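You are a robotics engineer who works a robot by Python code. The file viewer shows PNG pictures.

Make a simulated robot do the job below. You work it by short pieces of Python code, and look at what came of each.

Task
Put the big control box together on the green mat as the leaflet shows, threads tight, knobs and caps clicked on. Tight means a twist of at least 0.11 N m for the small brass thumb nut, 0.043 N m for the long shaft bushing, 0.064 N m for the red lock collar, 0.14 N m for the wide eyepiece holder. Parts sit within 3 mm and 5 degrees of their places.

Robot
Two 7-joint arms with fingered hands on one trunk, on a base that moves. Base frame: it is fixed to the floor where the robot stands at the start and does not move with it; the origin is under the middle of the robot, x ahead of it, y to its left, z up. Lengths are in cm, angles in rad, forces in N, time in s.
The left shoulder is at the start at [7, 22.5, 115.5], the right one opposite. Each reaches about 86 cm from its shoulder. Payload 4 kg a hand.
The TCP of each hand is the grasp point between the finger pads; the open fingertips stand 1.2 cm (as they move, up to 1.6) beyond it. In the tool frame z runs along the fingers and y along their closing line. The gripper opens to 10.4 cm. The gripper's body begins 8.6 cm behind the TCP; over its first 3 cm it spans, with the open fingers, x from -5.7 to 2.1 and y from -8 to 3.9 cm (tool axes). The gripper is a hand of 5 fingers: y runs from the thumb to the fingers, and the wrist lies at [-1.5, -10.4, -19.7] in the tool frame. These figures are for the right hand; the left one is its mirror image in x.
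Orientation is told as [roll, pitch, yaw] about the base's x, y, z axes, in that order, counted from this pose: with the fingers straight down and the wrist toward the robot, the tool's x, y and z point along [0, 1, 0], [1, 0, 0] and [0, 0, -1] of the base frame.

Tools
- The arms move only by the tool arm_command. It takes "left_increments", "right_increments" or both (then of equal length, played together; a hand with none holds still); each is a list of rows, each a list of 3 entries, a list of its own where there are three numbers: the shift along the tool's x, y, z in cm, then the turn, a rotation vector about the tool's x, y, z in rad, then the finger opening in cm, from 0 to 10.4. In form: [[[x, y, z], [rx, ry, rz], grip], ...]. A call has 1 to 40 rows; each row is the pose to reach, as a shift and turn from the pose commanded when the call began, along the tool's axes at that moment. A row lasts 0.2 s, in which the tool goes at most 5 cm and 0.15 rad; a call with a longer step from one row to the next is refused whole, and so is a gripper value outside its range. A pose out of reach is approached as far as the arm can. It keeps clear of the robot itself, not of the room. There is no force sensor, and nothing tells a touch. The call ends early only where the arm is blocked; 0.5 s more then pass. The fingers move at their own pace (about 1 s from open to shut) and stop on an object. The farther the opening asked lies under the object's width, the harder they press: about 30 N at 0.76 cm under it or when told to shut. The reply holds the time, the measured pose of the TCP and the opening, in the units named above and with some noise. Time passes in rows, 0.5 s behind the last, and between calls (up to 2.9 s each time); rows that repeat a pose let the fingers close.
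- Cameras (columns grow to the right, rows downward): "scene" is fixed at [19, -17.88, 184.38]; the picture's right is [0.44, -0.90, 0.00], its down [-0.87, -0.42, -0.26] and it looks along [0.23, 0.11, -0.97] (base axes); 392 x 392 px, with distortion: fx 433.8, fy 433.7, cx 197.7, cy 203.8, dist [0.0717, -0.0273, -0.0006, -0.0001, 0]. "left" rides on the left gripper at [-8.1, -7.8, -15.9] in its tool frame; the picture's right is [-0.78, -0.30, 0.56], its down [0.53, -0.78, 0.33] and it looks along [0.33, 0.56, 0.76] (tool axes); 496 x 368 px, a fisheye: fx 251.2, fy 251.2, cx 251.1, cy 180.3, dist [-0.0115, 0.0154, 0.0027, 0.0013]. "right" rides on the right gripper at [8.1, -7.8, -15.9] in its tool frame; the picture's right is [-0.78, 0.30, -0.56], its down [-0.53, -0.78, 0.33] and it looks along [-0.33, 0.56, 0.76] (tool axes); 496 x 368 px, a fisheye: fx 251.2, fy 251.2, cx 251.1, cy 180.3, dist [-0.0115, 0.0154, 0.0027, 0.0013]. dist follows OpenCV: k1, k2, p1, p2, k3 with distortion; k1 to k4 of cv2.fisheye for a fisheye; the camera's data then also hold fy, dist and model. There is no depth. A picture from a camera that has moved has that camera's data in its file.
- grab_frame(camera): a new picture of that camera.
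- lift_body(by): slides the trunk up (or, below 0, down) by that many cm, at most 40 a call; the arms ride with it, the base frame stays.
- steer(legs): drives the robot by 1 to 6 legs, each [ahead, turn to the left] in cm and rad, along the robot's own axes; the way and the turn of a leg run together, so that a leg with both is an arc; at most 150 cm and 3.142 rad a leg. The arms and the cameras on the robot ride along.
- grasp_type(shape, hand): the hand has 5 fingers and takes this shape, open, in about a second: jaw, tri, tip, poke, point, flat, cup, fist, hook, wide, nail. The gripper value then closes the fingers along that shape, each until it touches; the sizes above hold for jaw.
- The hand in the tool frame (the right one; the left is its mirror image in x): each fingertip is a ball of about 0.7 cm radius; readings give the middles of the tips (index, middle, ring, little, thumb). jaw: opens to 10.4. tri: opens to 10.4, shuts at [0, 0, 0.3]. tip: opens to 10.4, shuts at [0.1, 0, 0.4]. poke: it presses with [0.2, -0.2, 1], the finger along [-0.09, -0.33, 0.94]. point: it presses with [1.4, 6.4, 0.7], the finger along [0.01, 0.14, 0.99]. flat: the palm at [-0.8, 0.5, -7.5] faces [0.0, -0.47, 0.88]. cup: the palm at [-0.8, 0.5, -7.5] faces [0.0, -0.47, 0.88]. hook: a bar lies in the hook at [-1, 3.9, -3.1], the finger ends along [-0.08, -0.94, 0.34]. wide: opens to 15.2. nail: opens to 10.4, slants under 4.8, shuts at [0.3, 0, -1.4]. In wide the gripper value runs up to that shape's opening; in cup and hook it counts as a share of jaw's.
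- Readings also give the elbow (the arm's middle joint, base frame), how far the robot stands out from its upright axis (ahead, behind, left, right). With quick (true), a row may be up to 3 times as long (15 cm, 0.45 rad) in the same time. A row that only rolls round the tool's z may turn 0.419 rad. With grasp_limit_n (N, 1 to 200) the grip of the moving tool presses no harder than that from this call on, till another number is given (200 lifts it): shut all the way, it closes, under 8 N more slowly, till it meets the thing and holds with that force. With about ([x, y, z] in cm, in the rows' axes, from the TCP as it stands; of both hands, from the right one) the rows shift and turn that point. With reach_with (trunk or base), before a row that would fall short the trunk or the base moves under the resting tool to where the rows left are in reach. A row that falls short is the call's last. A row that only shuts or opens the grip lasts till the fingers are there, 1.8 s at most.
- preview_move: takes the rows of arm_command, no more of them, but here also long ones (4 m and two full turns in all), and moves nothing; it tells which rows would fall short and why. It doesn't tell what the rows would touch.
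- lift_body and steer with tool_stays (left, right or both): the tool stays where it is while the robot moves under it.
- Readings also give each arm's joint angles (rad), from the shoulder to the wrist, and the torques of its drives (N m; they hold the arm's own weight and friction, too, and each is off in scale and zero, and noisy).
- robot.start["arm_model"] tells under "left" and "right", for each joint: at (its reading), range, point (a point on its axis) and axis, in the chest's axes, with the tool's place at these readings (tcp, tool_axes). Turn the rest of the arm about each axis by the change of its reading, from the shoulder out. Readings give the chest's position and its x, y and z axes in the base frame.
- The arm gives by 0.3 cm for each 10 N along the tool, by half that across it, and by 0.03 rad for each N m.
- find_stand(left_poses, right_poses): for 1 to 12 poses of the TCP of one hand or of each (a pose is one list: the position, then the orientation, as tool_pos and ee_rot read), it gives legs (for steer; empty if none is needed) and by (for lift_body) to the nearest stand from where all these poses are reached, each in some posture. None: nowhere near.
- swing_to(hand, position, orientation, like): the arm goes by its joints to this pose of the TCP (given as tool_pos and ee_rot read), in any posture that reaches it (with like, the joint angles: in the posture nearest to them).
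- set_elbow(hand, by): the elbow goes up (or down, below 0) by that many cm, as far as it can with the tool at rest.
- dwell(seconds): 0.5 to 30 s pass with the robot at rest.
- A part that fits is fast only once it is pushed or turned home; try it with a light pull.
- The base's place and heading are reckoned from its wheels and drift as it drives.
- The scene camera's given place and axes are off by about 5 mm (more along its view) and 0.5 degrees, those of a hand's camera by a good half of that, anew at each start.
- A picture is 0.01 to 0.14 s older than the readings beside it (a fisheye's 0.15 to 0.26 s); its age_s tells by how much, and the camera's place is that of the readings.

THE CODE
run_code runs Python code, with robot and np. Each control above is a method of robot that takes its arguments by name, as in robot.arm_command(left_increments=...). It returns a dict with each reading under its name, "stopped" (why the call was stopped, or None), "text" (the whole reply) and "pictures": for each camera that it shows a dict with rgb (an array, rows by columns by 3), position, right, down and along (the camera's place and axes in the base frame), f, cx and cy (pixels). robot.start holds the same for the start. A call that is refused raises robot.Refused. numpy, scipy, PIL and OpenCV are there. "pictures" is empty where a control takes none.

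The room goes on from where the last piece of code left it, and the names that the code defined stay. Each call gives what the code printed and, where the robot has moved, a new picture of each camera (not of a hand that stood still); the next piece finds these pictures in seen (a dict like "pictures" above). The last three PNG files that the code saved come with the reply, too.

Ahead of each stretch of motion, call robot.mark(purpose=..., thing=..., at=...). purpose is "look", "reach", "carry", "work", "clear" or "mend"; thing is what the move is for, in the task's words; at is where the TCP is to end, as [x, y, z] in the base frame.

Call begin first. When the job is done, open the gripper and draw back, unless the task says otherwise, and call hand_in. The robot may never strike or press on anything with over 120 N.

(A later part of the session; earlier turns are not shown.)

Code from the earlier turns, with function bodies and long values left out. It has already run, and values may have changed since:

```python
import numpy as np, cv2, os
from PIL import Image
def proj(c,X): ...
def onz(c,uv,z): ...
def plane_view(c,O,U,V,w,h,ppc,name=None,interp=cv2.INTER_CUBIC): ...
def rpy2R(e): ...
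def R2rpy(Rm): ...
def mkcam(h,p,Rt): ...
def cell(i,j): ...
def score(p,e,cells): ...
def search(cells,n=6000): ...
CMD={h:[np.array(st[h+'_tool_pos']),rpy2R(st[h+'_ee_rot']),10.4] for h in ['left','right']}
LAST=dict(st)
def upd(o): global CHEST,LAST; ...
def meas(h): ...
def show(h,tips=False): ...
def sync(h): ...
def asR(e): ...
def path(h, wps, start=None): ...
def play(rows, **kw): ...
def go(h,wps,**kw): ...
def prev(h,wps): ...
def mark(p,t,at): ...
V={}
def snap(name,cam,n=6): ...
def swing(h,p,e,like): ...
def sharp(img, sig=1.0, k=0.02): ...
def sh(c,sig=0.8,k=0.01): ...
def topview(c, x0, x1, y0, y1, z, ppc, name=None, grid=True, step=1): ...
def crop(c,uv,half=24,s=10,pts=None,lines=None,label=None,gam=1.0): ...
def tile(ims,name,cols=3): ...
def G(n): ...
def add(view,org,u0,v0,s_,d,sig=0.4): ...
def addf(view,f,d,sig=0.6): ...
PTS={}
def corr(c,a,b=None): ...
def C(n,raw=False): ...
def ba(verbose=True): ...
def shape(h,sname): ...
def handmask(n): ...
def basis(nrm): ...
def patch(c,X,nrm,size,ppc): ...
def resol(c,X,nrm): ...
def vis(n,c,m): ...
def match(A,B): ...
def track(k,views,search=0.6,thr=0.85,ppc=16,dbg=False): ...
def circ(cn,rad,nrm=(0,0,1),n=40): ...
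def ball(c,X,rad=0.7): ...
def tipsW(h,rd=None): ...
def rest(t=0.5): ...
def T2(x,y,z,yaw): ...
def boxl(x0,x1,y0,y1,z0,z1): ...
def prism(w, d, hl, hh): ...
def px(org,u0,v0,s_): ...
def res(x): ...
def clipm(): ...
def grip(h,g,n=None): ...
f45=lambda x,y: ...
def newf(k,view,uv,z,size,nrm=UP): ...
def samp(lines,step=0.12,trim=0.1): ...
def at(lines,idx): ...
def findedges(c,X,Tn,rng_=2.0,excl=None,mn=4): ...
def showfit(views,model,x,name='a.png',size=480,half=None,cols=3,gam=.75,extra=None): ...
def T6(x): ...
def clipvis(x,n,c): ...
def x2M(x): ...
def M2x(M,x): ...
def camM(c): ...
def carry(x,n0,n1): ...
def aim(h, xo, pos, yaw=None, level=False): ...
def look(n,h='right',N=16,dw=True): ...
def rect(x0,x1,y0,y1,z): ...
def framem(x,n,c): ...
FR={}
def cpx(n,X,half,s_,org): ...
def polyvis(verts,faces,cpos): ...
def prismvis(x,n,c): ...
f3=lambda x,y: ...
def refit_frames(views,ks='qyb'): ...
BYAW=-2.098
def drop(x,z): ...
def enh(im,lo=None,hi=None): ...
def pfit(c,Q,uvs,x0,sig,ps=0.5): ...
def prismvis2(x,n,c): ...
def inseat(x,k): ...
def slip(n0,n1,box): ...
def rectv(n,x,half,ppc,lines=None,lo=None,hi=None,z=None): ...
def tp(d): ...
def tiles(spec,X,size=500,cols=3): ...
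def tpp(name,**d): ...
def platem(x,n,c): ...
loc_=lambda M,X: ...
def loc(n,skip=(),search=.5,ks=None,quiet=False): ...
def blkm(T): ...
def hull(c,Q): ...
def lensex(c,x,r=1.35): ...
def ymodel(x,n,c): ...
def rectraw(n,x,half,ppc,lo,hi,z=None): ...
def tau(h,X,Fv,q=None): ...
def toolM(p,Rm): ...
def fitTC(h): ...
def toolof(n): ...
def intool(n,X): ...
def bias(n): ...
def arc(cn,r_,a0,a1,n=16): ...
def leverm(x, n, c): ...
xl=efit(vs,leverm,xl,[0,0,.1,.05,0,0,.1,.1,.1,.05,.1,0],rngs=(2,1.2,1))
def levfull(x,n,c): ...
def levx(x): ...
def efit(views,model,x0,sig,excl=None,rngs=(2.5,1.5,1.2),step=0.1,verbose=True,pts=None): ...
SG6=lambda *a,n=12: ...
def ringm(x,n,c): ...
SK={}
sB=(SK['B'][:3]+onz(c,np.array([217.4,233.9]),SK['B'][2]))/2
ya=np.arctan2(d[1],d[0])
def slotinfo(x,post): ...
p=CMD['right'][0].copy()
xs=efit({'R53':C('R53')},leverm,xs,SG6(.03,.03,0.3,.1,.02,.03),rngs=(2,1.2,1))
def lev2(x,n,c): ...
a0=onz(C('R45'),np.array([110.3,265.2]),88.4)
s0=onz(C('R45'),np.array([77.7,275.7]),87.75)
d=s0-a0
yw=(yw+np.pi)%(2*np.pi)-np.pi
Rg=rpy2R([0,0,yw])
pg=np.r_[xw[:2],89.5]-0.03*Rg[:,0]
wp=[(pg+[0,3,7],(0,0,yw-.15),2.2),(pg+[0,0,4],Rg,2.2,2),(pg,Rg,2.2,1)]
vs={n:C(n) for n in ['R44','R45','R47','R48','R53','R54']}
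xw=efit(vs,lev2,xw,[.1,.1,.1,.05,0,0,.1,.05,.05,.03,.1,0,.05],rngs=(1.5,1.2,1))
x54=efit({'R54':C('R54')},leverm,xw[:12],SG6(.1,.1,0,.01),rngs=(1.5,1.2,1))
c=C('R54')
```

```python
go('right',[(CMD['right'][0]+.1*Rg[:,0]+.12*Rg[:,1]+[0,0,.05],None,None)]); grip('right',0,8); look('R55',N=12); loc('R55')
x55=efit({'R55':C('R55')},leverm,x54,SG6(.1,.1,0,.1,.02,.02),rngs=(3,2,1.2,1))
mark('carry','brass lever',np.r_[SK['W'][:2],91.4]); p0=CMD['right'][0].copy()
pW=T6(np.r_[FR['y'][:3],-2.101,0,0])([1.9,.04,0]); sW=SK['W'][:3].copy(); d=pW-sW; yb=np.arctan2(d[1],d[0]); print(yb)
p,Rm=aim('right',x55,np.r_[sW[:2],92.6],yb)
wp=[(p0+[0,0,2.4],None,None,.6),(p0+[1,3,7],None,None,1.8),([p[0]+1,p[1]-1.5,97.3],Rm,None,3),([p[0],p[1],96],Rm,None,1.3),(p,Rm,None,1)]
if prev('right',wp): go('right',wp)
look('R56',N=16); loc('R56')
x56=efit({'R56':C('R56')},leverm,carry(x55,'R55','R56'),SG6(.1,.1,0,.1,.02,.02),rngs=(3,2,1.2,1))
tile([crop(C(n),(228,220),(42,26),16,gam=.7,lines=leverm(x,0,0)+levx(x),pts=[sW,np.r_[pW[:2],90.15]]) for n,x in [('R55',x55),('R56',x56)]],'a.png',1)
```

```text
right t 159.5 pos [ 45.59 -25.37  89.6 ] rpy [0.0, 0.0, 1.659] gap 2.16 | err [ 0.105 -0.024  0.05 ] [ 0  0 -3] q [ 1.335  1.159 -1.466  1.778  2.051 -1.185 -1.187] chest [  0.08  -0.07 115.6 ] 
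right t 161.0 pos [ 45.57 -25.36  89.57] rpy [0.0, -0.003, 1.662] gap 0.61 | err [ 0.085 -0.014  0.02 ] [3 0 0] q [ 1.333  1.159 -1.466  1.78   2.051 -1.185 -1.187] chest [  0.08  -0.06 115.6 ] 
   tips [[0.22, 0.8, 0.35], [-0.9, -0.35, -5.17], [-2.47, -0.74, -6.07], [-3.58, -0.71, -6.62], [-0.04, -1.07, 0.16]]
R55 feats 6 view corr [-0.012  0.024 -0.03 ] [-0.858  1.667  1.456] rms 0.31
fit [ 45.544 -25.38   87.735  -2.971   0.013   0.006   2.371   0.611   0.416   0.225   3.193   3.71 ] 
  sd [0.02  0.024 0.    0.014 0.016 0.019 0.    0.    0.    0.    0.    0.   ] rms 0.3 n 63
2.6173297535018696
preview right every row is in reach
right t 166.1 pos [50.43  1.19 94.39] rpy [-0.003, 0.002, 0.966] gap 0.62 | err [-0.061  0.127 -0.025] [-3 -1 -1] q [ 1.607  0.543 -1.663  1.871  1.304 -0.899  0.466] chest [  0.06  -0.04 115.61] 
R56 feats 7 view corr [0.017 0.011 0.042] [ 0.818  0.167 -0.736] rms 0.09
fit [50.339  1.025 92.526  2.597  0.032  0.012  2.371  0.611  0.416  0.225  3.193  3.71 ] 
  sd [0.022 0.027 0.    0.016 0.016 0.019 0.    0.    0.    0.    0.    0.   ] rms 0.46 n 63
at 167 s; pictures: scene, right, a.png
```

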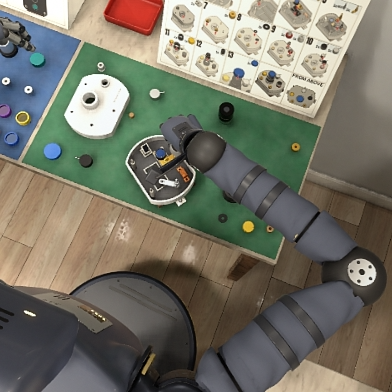

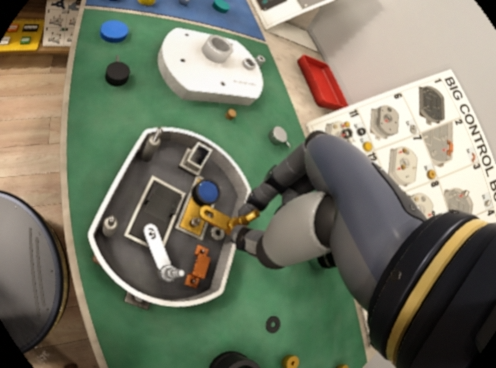

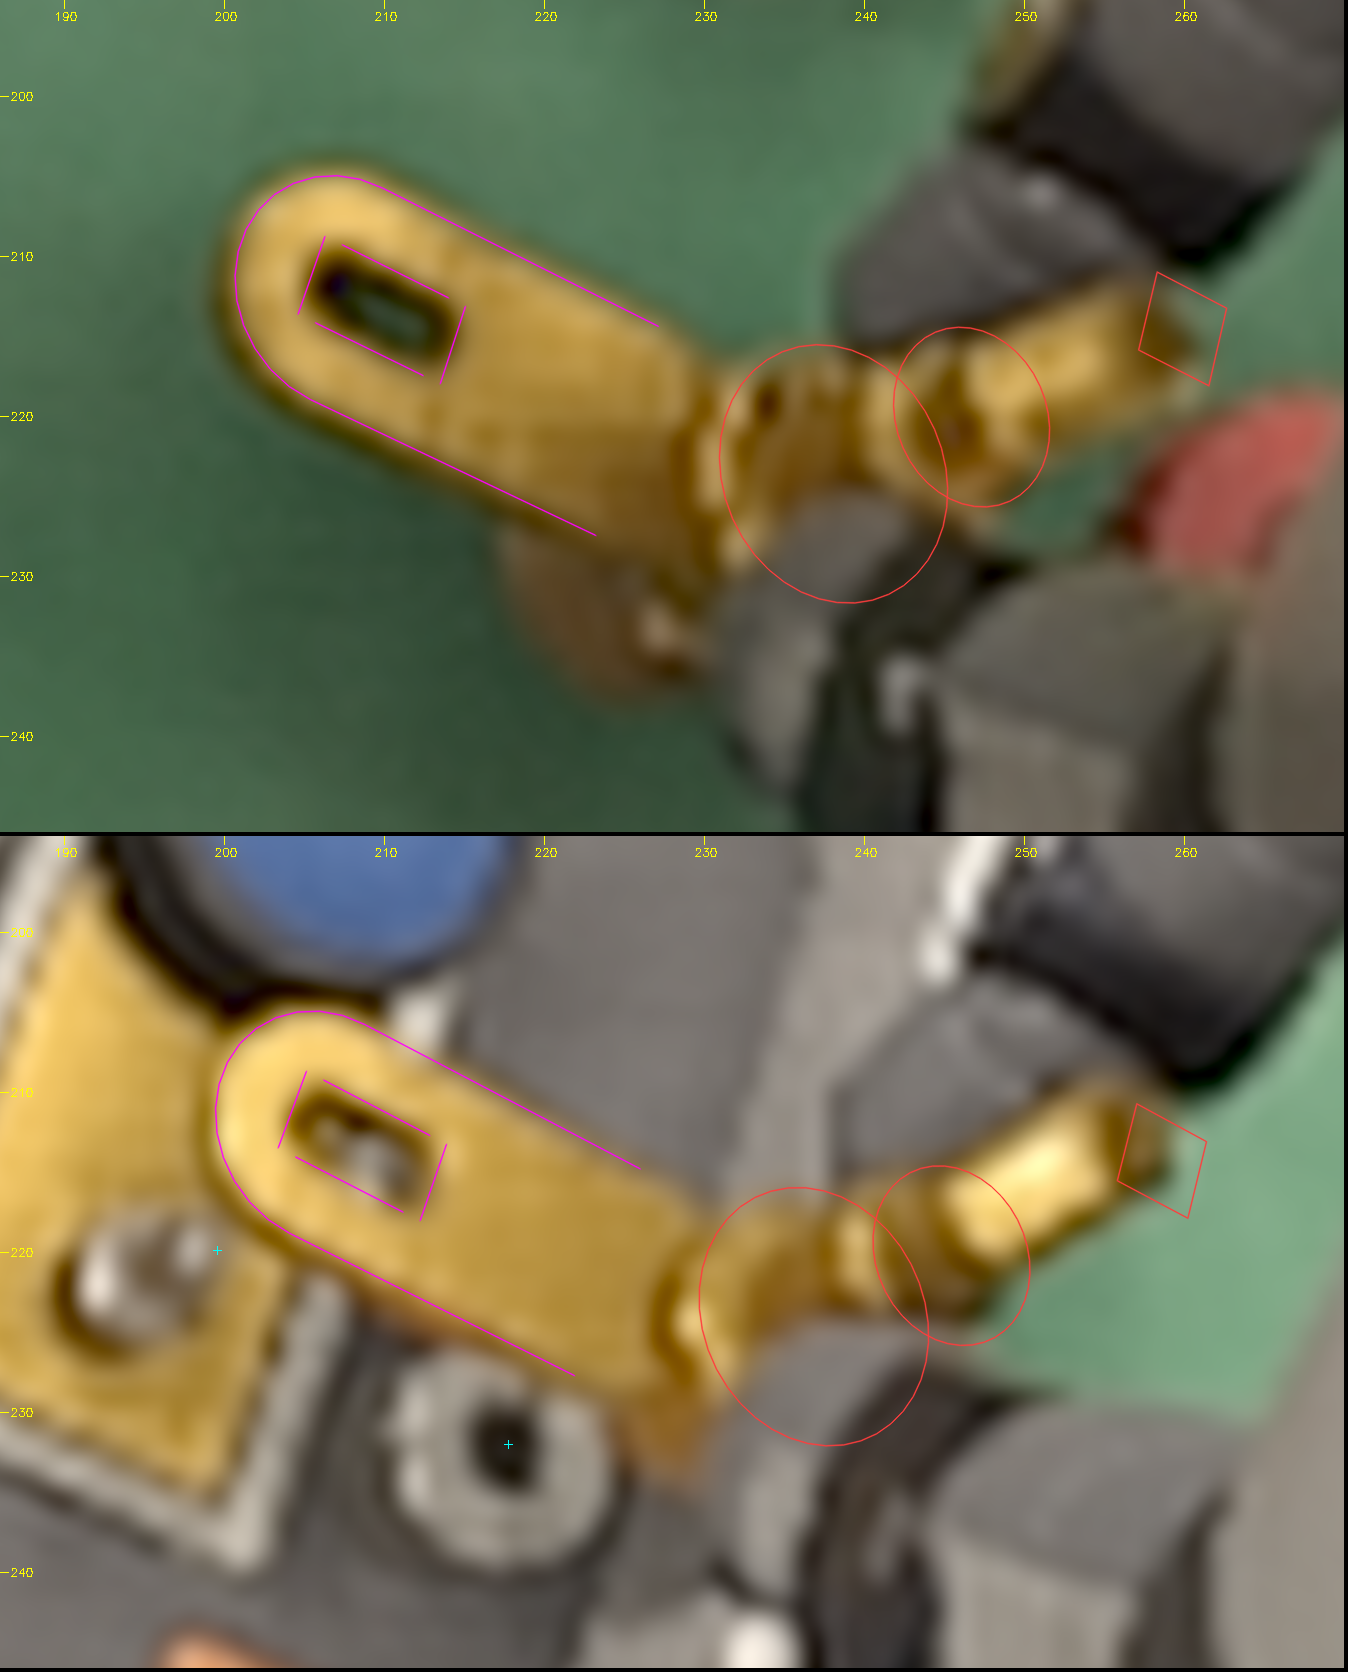

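```python
X,e=tp({'R44':(109.5,264.5),'R45':(112.3,264.1),'R47':(111.3,266.1),'R54':(260.3,213.7)}); print(X,e,loc_(x2M(xw),X))
xw[11]=X[2]-xw[2]; x56[11]=xw[11]
x56=efit({'R56':C('R56')},leverm,x56,SG6(.1,.1,0,.1,.06,.06),rngs=(1.5,1),pts={'R56':[(loc_(x2M(xw),X),np.array([256.8,213.3]),.2)]})
pWm,e=tp({'R56':(198.2,219.7),'R40':proj(C('R40'),cenp:=T6(np.r_[FR['y'][:3],BYAW,0,0])([(1228-724)/100-3.6,3.6-453/100,0]))}); print(pWm,e,pW)
print(onz(C('R56'),np.array([217.6,232.2]),sW[2]),sW)
tile([crop(C(n),(228,220),(42,26),16,gam=.7,lines=leverm(x,0,0)+levx(x),pts=[sW,pWm]) for n,x in [('R56',x56)]],'a.png',1)
```

```text
[ 45.568 -25.489  91.381] 0.6 [-0.     0.03   3.646]
fit [50.352  0.992 92.526  2.569  0.056  0.055  2.371  0.611  0.416  0.225  3.193  3.646] 
  sd [0.019 0.022 0.    0.012 0.007 0.007 0.    0.    0.    0.    0.    0.   ] rms 0.38 n 65
[48.352  2.213 90.148] 0.1 [48.473  2.18  88.436]
[50.499  0.984 89.294] [50.516  0.999 89.294]
at 167 s; pictures: a.png
```

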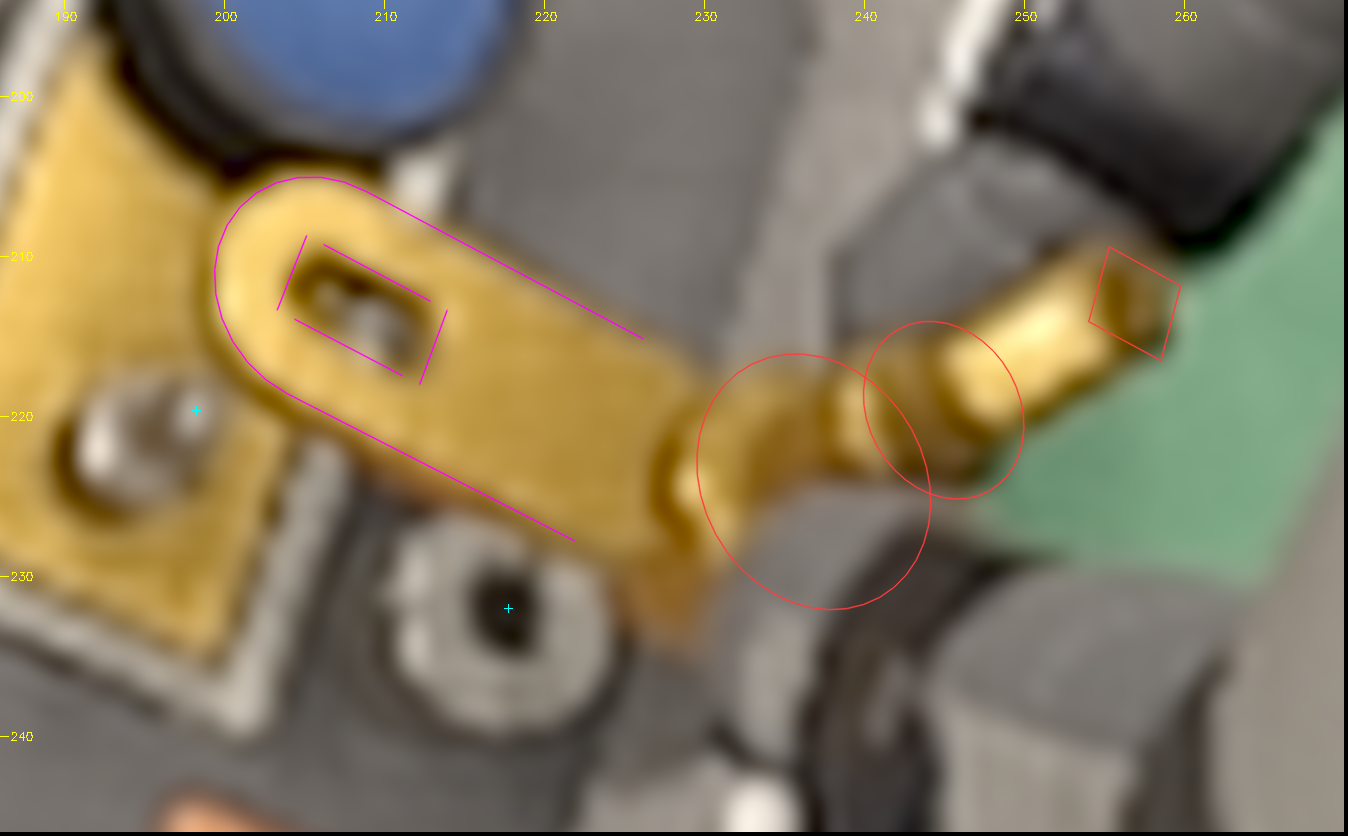

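```python
sW=np.array([50.507,0.99,89.294]); pW=pWm; d=pW-sW; yb=np.arctan2(d[1],d[0]); print(yb,np.linalg.norm(d[:2]))
p,Rm=aim('right',x56,np.r_[sW[:2],90.9],yb,level=True)
go('right',[(p+[0,0,.6],Rm,None,.5,.04),(p,Rm,None,.3)]); look('R57',N=12); loc('R57')
xr=carry(x56,'R56','R57'); print(xr[:6])
x57=efit({'R57':C('R57')},leverm,xr,SG6(.1,.1,0,.1,.005,.005),rngs=(2,1.2,1))
print('axis-socket',x57[:2]-sW[:2],'post in lever',slotinfo(x57,pW))
c=C('R57'); tile([crop(c,(228,220),(42,26),16,gam=.7,lines=leverm(x57,0,0)+levx(x57),pts=[sW,pW])],'a.png')
```

```text
2.6255093229143602 2.4779700257243293
right t 168.1 pos [50.67  0.93 92.7 ] rpy [0.051, -0.055, 1.02] gap 0.62 | err [-0.01   0.005 -0.087] [-3 -5 -3] q [ 1.538  0.583 -1.651  1.847  1.354 -0.798  0.335] chest [  0.08  -0.05 115.61] 
R57 feats 7 view corr [-0.028  0.045  0.064] [-0.769 -0.916 -0.177] rms 0.15
[50.594  0.984 90.906  2.624  0.001  0.   ]
fit [50.642  1.003 90.906  2.651  0.001  0.001  2.371  0.611  0.416  0.225  3.193  3.646] 
  sd [0.016 0.023 0.    0.013 0.005 0.005 0.    0.    0.    0.    0.    0.   ] rms 0.33 n 61
axis-socket [0.135 0.013] post in lever [2.59  0.011]
at 169 s; pictures: scene, right, a.png
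```

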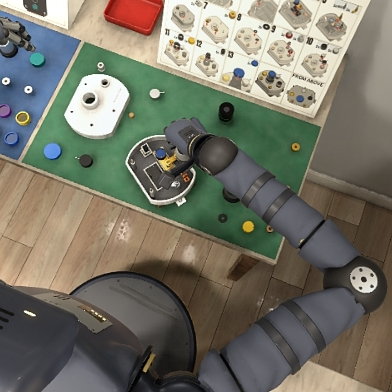

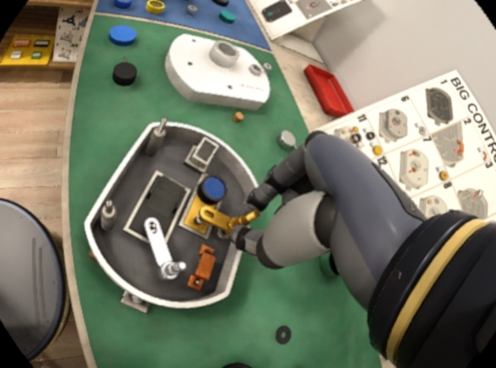

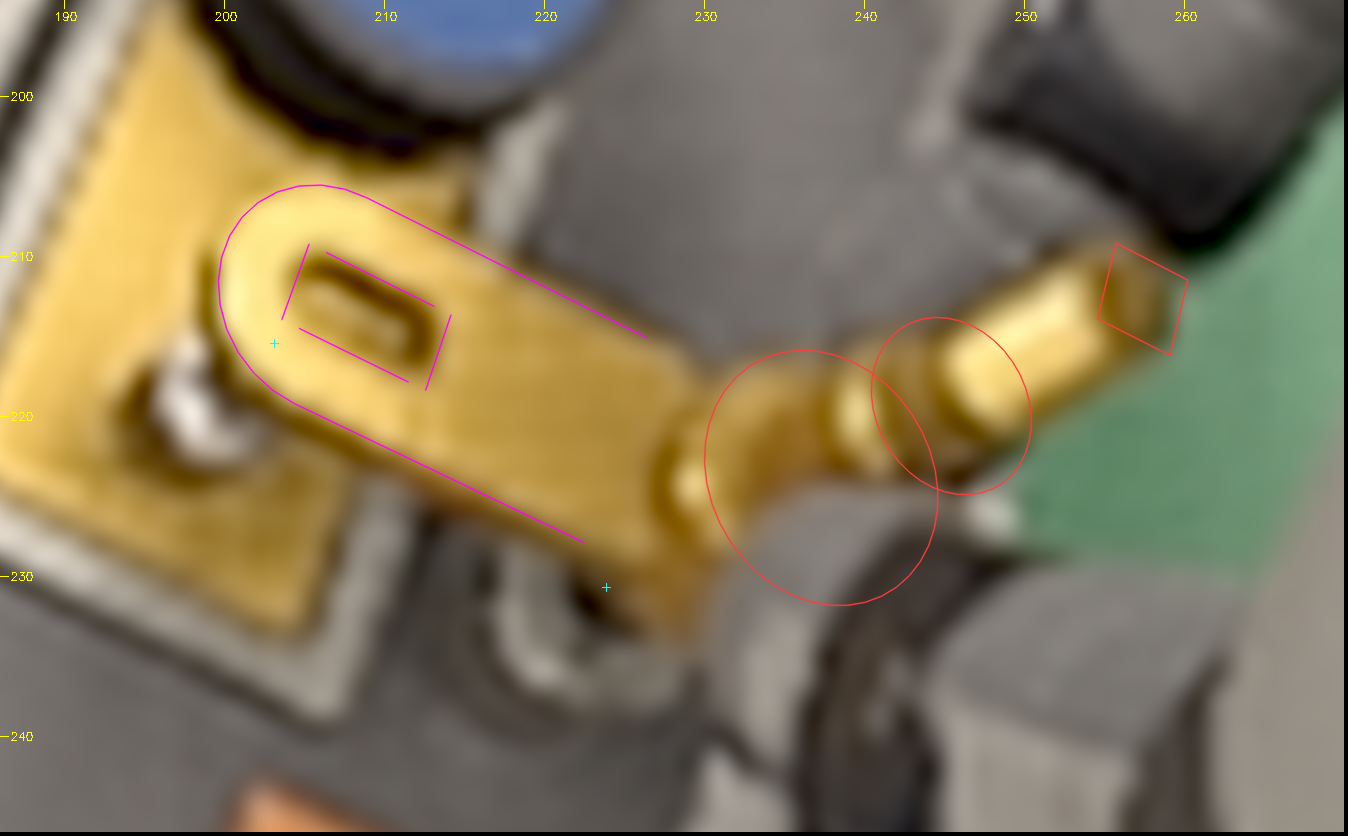

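```python
tq0=np.array(LAST['right_joint torques']); x57=xr.copy(); x57[0]-=.02
p,Rm=aim('right',x57,np.r_[sW[:2],90.85],yb)
go('right',[(p,Rm,None,.15),(p-[0,0,.55],None,None,.17)]); look('R58',N=12); loc('R58'); print(np.array(LAST['right_joint torques'])-tq0)
xr=carry(x57,'R57','R58'); print(xr[:6],'axis-socket',xr[:2]-sW[:2],'post in lever',slotinfo(xr,pW),slip('R57','R58',(226,208,260,226)))
c=C('R58'); tile([crop(c,(228,220),(42,26),16,gam=.7,lines=leverm(xr,0,0)+levx(xr),pts=[sW,pW])],'a.png')
```

```text
right t 169.9 pos [50.65  0.97 92.06] rpy [0.051, -0.055, 1.02] gap 0.62 | err [ 0.036  0.039 -0.12 ] [-3 -5 -5] q [ 1.527  0.583 -1.655  1.845  1.34  -0.789  0.337] chest [  0.08  -0.05 115.61] 
R58 feats 5 view corr [0.001 0.082 0.03 ] [-1.904 -0.072 -1.332] rms 0.18
[-0.21 -0.07  0.26  0.22  0.   -0.01 -0.03]
[50.54   0.969 90.315  2.622  0.001  0.   ] axis-socket [ 0.033 -0.021] post in lever [2.516 0.007] (array([ 0.394, -0.031]), 0.928)
at 170 s; pictures: scene, right, a.png
```

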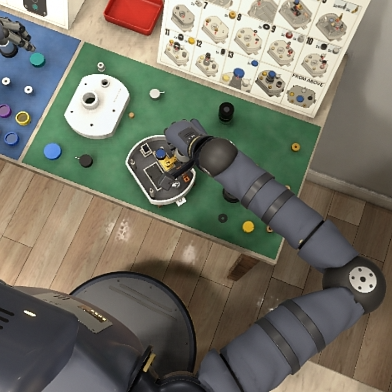

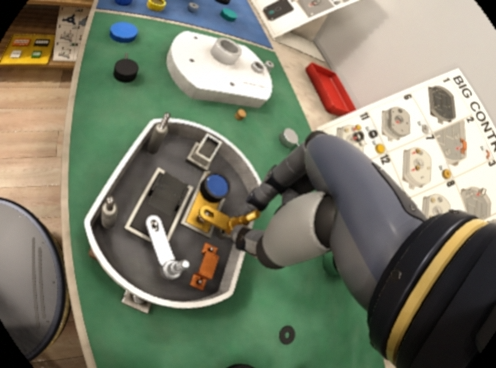

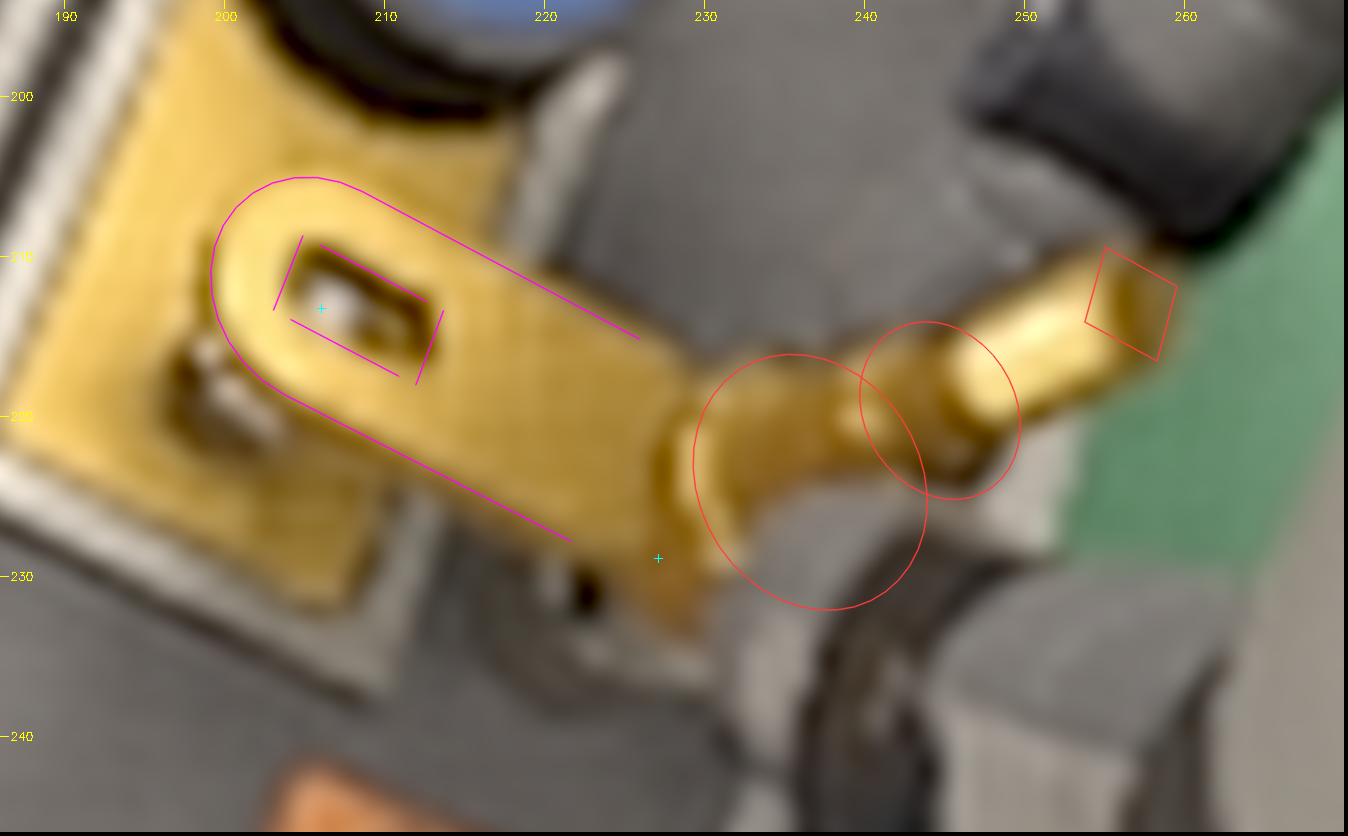

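```python
go('right',[(CMD['right'][0]-[0,0,.45],None,None,.15)]); print(np.array(LAST['right_joint torques'])-tq0)
if meas('right')[0][2]-CMD['right'][0][2]<0.1:
    go('right',[(CMD['right'][0]-[0,0,.45],None,None,.15)])
look('R59',N=12); loc('R59'); print(np.array(LAST['right_joint torques'])-tq0)
xr=carry(x57,'R57','R59'); print(xr[:6],'axis-socket',xr[:2]-sW[:2],'post in lever',slotinfo(xr,pW),slip('R57','R59',(226,208,260,226)))
c=C('R59'); tile([crop(c,(228,220),(42,26),16,gam=.7,lines=leverm(xr,0,0)+levx(xr),pts=[sW,pW])],'a.png')
```

```text
right t 171.4 pos [50.56  0.96 91.8 ] rpy [0.051, -0.055, 1.02] gap 0.64 | err [-0.054  0.029  0.07 ] [-3 -5 -5] q [ 1.518  0.583 -1.658  1.845  1.33  -0.784  0.34 ] chest [  0.08  -0.06 115.61] 
[-0.81 -0.26 -0.04 -0.03 -0.01  0.04 -0.02]
right t 172.5 pos [50.64  0.97 91.36] rpy [0.051, -0.055, 1.02] gap 0.68 | err [0.026 0.039 0.08 ] [-3 -5 -5] q [ 1.511  0.581 -1.66   1.843  1.321 -0.778  0.34 ] chest [  0.06  -0.06 115.62] 
R59 feats 5 view corr [0.085 0.    0.053] [1.05  2.89  0.585] rms 0.14
[-2.29 -0.51 -1.54  0.49  0.24 -0.28  0.  ]
[50.544  1.014 89.57   2.622 -0.004  0.005] axis-socket [0.037 0.024] post in lever [2.498 0.047] (array([ 1.291, -0.832]), 0.942)
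at 173 s; pictures: scene, right, a.png
```

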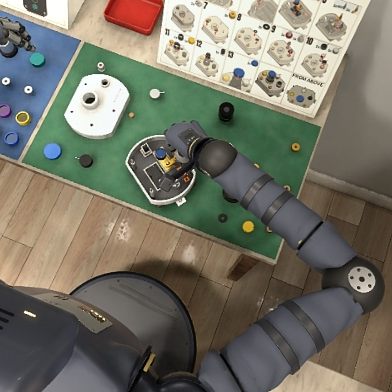

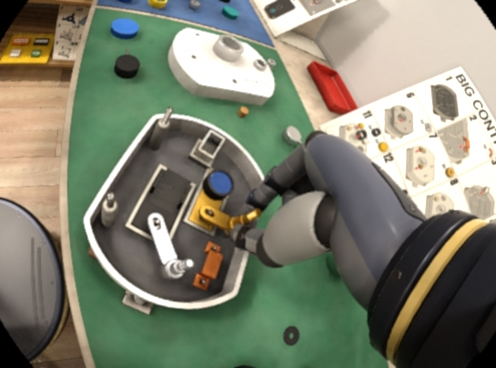

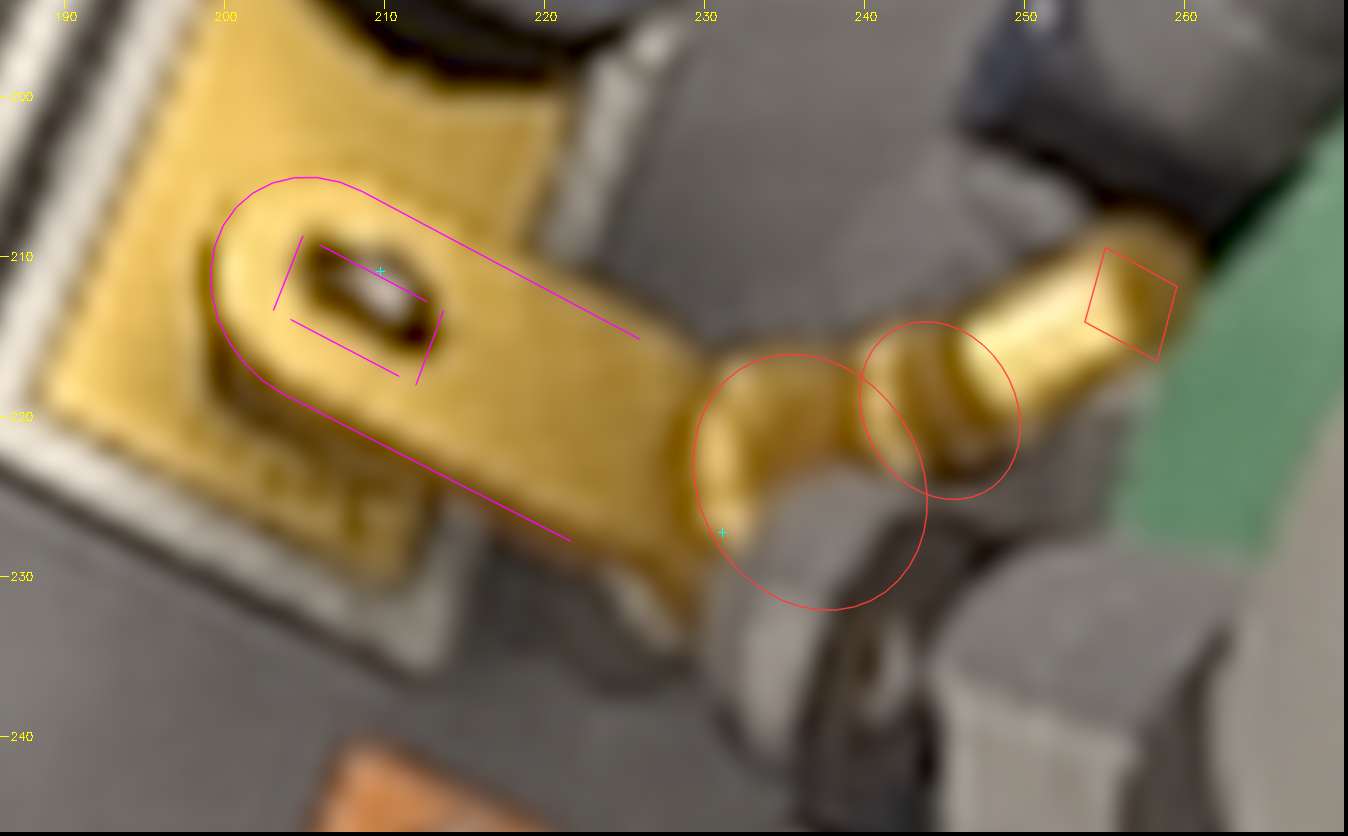

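```python
import inspect
print(CMD['right'][0],R2rpy(CMD['right'][1]),CMD['right'][2])
```

```text
[50.614  0.931 91.28 ] [ 0.057 -0.054  1.024] 0.0
at 173 s; pictures: none, as the robot has not moved
```

```python
p0=CMD['right'][0].copy()
mark('clear','brass lever',p0+[0,0,6.5])
go('right',[(None,None,2.4),(p0+[0,0,2.0],None,2.6,1.0),(p0+[0,0,6.5],None,3.0,2.0)])
look('R60'); loc('R60')
print(xs,xw,x57, SG6)
c=C('R60')
tile([crop(c,proj(c,[50.5,1,91]),45,7,gam=.8),crop(c,proj(c,[47,3,90]),110,3,gam=.8)],'a.png',2)
```

```text
right t 175.5 pos [50.56  1.03 97.82] rpy [0.052, -0.054, 1.019] gap 3.04 | err [-0.054  0.099  0.04 ] [-3 -4 -5] q [ 1.63   0.588 -1.604  1.855  1.466 -0.867  0.318] chest [ -0.02   0.05 115.39] 
R60 feats 7 view corr [0.009 0.005 0.023] [0.357 0.409 0.259] rms 0.12
[44.862 -1.89  89.66   1.789 -0.003  0.014  3.431  0.622  0.423  0.215  4.245  3.71 ] [ 45.565 -25.459  87.735  -3.052   0.      0.      2.371   0.611   0.416   0.225   3.193   3.646   0.679] [50.574  0.984 90.906  2.624  0.001  0.     2.371  0.611  0.416  0.225  3.193  3.646] <function <lambda> at 0x7fe95d1f3600>
at 176 s; pictures: scene, right, a.png
```

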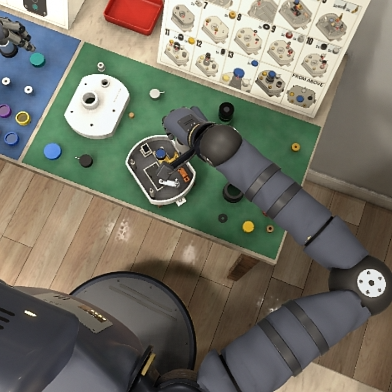

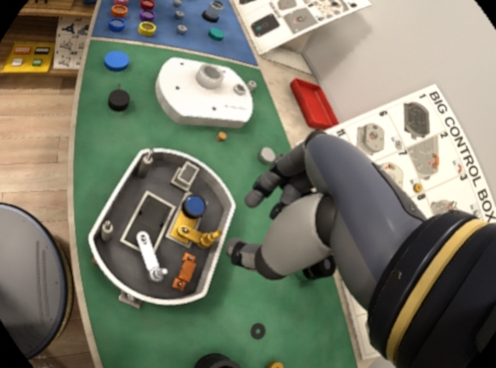

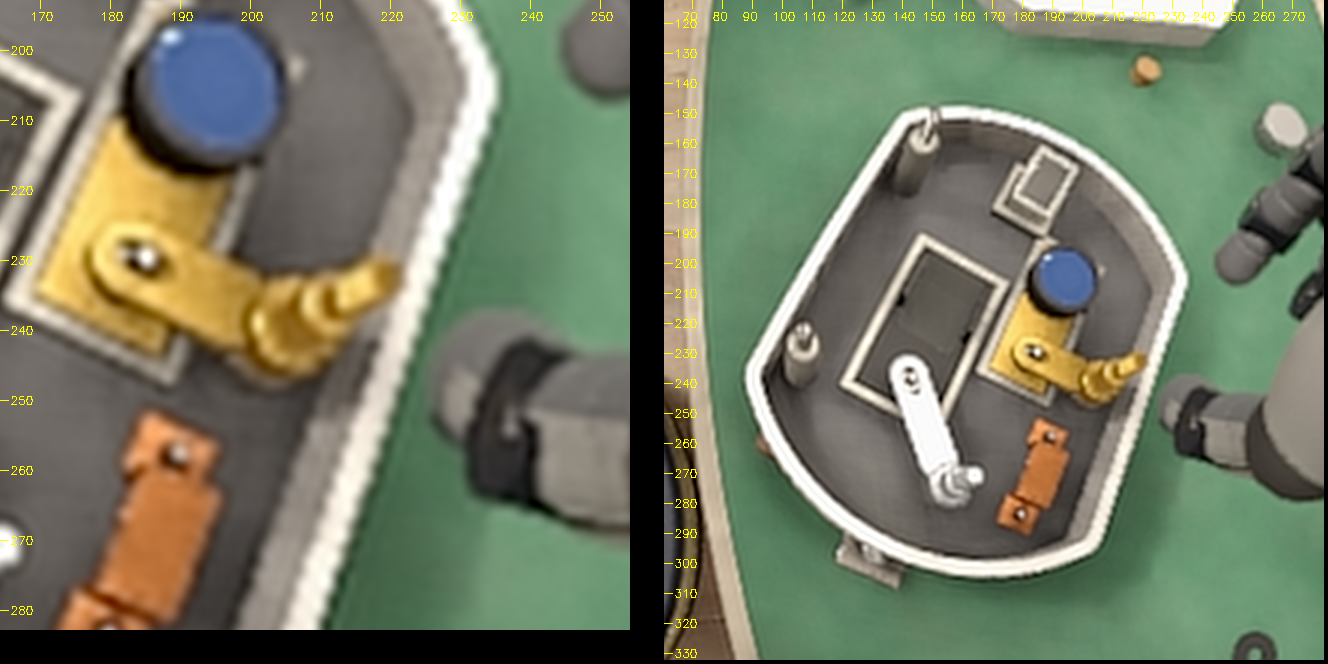

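```python
x0=np.r_[sW[:2],89.62,2.62,0,0,xw[6:12]]
x60=efit({'R60':C('R60')},leverm,x0,[.05,.05,.3,.1,.02,.02,0,0,0,0,0,0])
ims=[]
for n in ['R60','R14','R20','R34','R48','L1']:
    c=C(n); ims.append(crop(c,proj(c,[55,26,88]),55,4,gam=1.6,label=n))
tile(ims,'a.png',3)
```

```text
fit [50.568  0.982 89.851  2.642  0.015  0.002  2.371  0.611  0.416  0.225  3.193  3.646] 
  sd [0.038 0.033 0.129 0.018 0.019 0.02  0.    0.    0.    0.    0.    0.   ] rms 0.59 n 61
at 176 s; pictures: a.png
```

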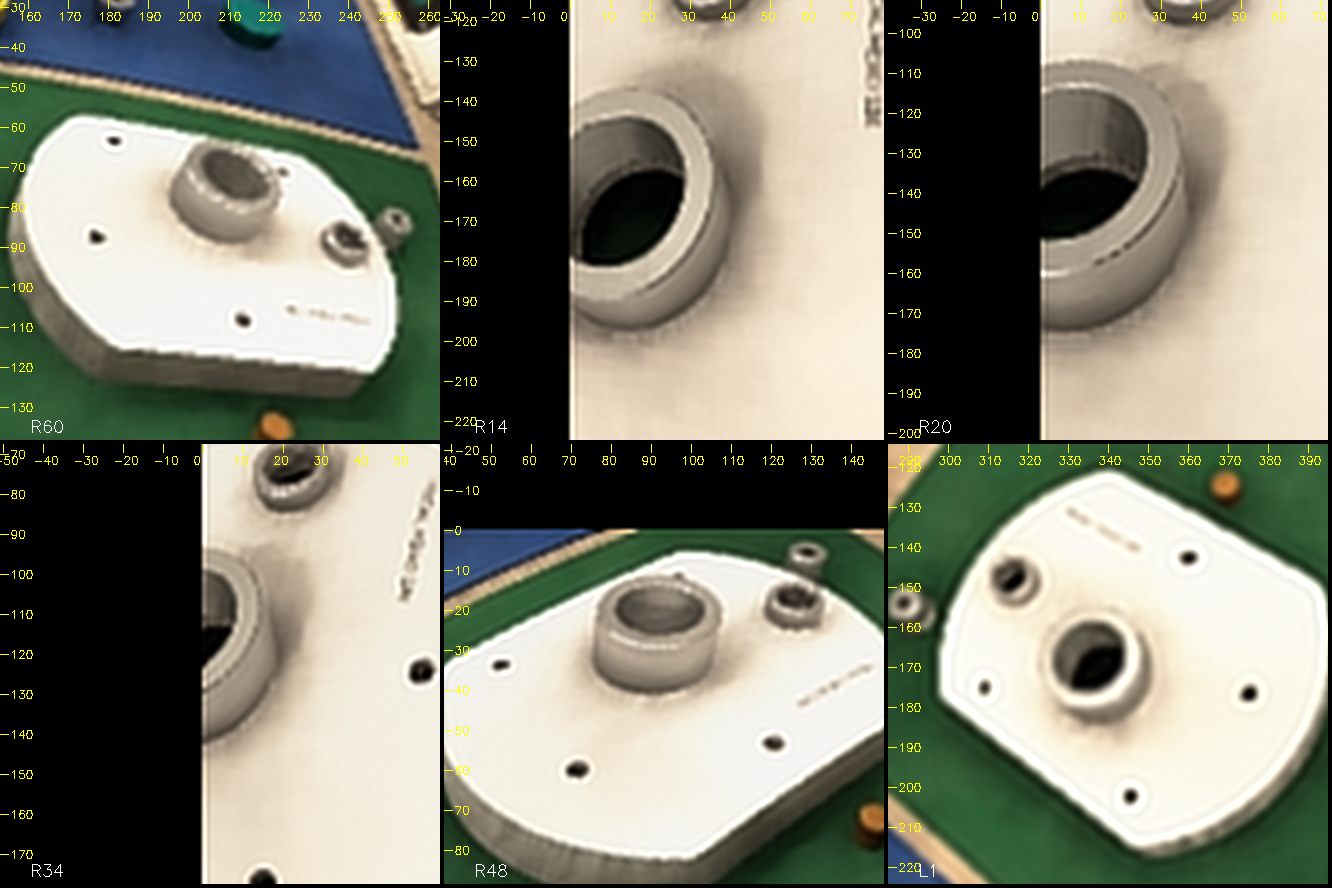

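```python
c=C('R60')
print(c['position'],sW,sB)
def shaftl(x):
    T=T6(x); z=x2M(x)[:3,2]
    return [(circ(T([0,0,h_]),r_,z),2) for h_,r_ in [(.65,.68),(1.95,.45),(x[11],.24)]]
xa=x60.copy(); xa[:3]=[sW[0],sW[1],89.62]; xa[4:6]=0
ims=[]
for x in (x60,xa):
    ims.append(crop(c,proj(c,[50,1.5,90.5]),28,11,lines=leverm(x,'',c)+shaftl(x)+[(circ(sW,.72),1)],gam=.9))
ims.append(crop(c,proj(c,[50,1.5,90.5]),28,11,gam=1.3))
ims.append(crop(c,proj(c,[44.7,-1,90.5]),28,11,lines=leverm(xs,'',c)+shaftl(xs)+[(circ(sB,.72),1)],gam=2))
tile(ims,'a.png',2)
```

```text
[ 40.039  -3.267 113.762] [50.507  0.99  89.294] [44.859 -1.936 89.281]
at 176 s; pictures: a.png
```

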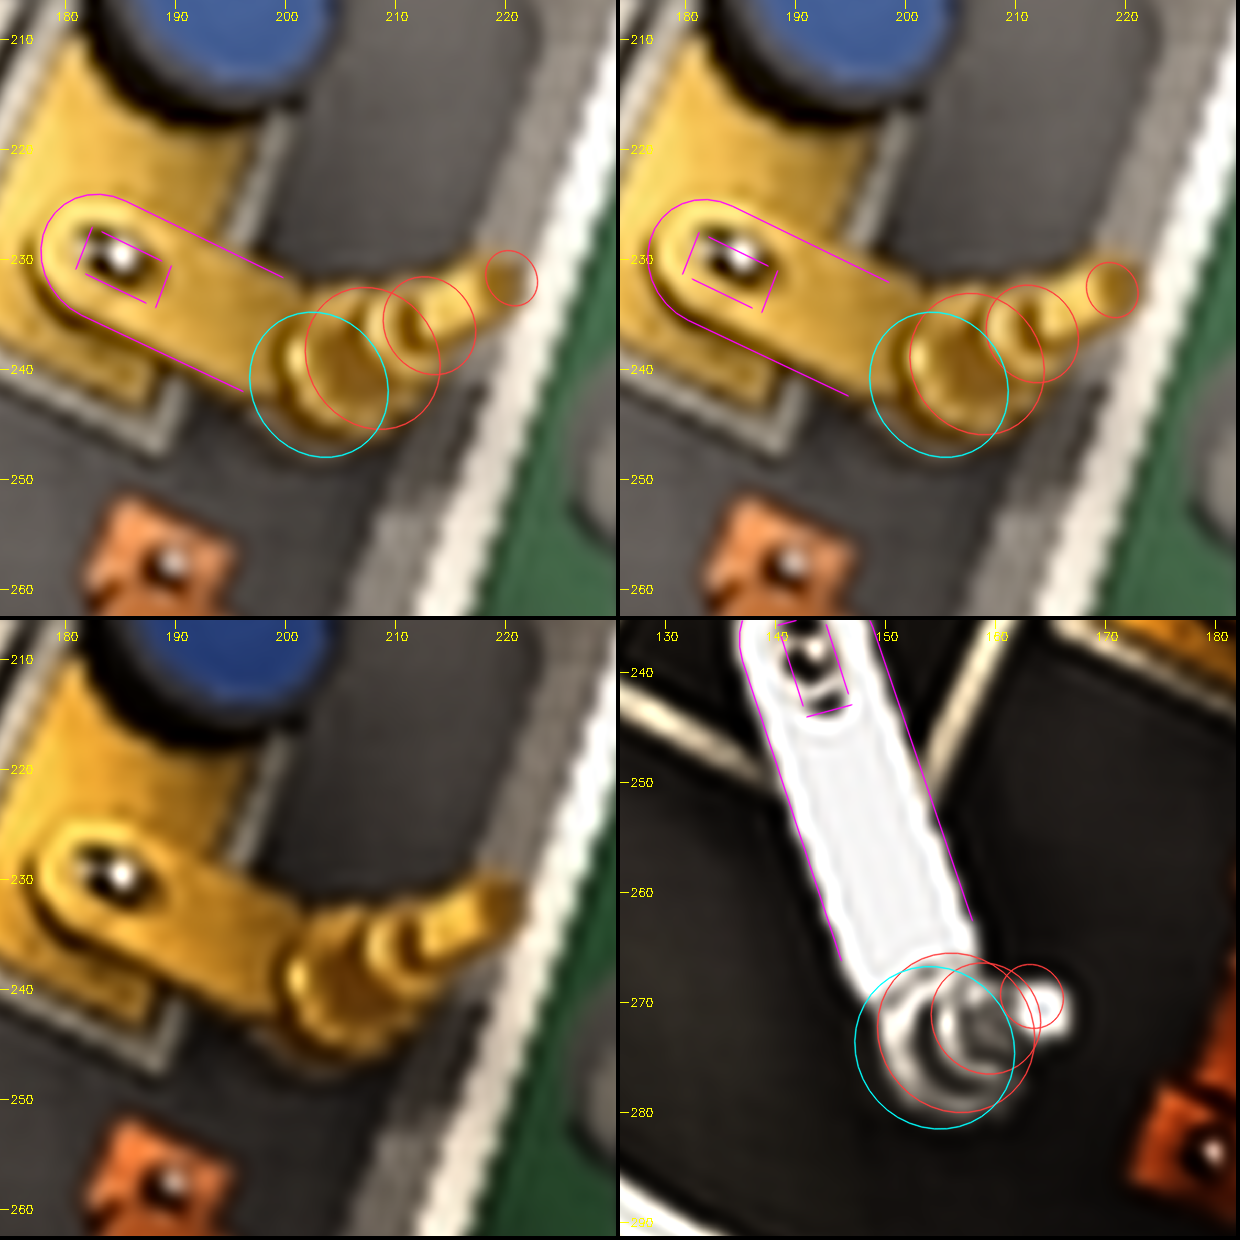

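```python
BL=PTS['leafBL']; BR=PTS['leafBR']; TR=PTS['leafTR']
U=(BR-BL); Wd=np.linalg.norm(U); U/=Wd; Vv=(BR-TR); Vv-=U*(Vv@U); Hh=np.linalg.norm(Vv); Vv/=Hh; O=BL-Vv*Hh
print(Wd,Hh)
for n in V:
    c=C(n,True); q=[]
    for (a_,b_) in [(.1,.5),(.5,.5),(.9,.5),(.1,.85),(.5,.85),(.9,.85)]:
        X=O+U*Wd*a_+Vv*Hh*b_; uv=proj(c,np.array([X,X+U,X+Vv])); ok=0<uv[0,0]<c['rgbf'].shape[1] and 0<uv[0,1]<c['rgbf'].shape[0]
        q.append(round(min(np.linalg.norm(uv[1]-uv[0]),np.linalg.norm(uv[2]-uv[0])),1) if ok else 0)
    if max(q)>7: print(n,q)
```

```text
41.732827465328576 29.942227408758523
R1 [0, np.float64(9.4), np.float64(8.2), 0, np.float64(8.9), np.float64(7.5)]
R2 [0, np.float64(10.0), np.float64(6.6), np.float64(7.7), np.float64(9.2), np.float64(6.2)]
R2b [0, np.float64(10.0), np.float64(6.6), np.float64(7.7), np.float64(9.2), np.float64(6.2)]
R2c [0, np.float64(10.0), np.float64(6.6), np.float64(7.7), np.float64(9.2), np.float64(6.2)]
R3 [0, 0, np.float64(7.1), 0, np.float64(11.4), np.float64(6.6)]
R4 [0, 0, np.float64(7.1), 0, np.float64(11.4), np.float64(6.6)]
R12 [0, 0, 0, 0, np.float64(12.8), np.float64(5.9)]
R13 [0, 0, 0, 0, np.float64(12.8), np.float64(5.9)]
R14 [0, 0, np.float64(3.2), np.float64(7.5), np.float64(5.0), np.float64(3.0)]
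R15 [0, 0, np.float64(3.2), np.float64(7.6), np.float64(5.0), np.float64(3.0)]
R16 [0, 0, np.float64(3.2), np.float64(7.7), np.float64(5.0), np.float64(3.0)]
R16b [0, 0, np.float64(3.2), np.float64(7.7), np.float64(5.0), np.float64(3.0)]
R17 [0, 0, np.float64(3.2), np.float64(7.6), np.float64(5.0), np.float64(3.0)]
R18 [0, np.float64(4.9), np.float64(3.0), np.float64(7.3), np.float64(4.7), np.float64(2.9)]
R19 [0, np.float64(4.9), np.float64(3.0), np.float64(7.3), np.float64(4.7), np.float64(2.9)]
R20 [0, np.float64(4.8), np.float64(3.0), np.float64(7.2), np.float64(4.7), np.float64(2.9)]
R21 [0, np.float64(4.9), np.float64(3.0), np.float64(7.3), np.float64(4.7), np.float64(2.9)]
R22 [0, 0, np.float64(3.0), np.float64(7.3), np.float64(4.7), np.float64(2.9)]
R23 [0, np.float64(5.1), np.float64(3.2), np.float64(7.1), np.float64(4.9), np.float64(3.1)]
R24 [0, 0, np.float64(7.8), 0, np.float64(9.1), np.float64(8.0)]
R25 [0, 0, np.float64(7.8), 0, np.float64(9.2), np.float64(8.1)]
R35 [np.float64(8.4), np.float64(8.3), np.float64(5.4), np.float64(9.1), np.float64(8.5), np.float64(4.9)]
R36 [np.float64(8.4), np.float64(8.3), np.float64(5.4), np.float64(9.1), np.float64(8.5), np.float64(4.9)]
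at 176 s; pictures: none, as the robot has not moved
```

```python
def leaf(n,a0,a1,b0,b1,ppc):
    return plane_view(C(n),O+U*Wd*a0+Vv*Hh*b0,U,Vv,Wd*(a1-a0),Hh*(b1-b0),ppc,None,cv2.INTER_LANCZOS4)
Image.fromarray(leaf('R35',0,1,.35,1,32)).save('a.png')
Image.fromarray(leaf('R2c',0,1,.35,1,32)).save('b.png')
Image.fromarray(leaf('R1',0,1,.35,1,32)).save('c.png')
```

```text
at 176 s; pictures: a.png, b.png, c.png
```

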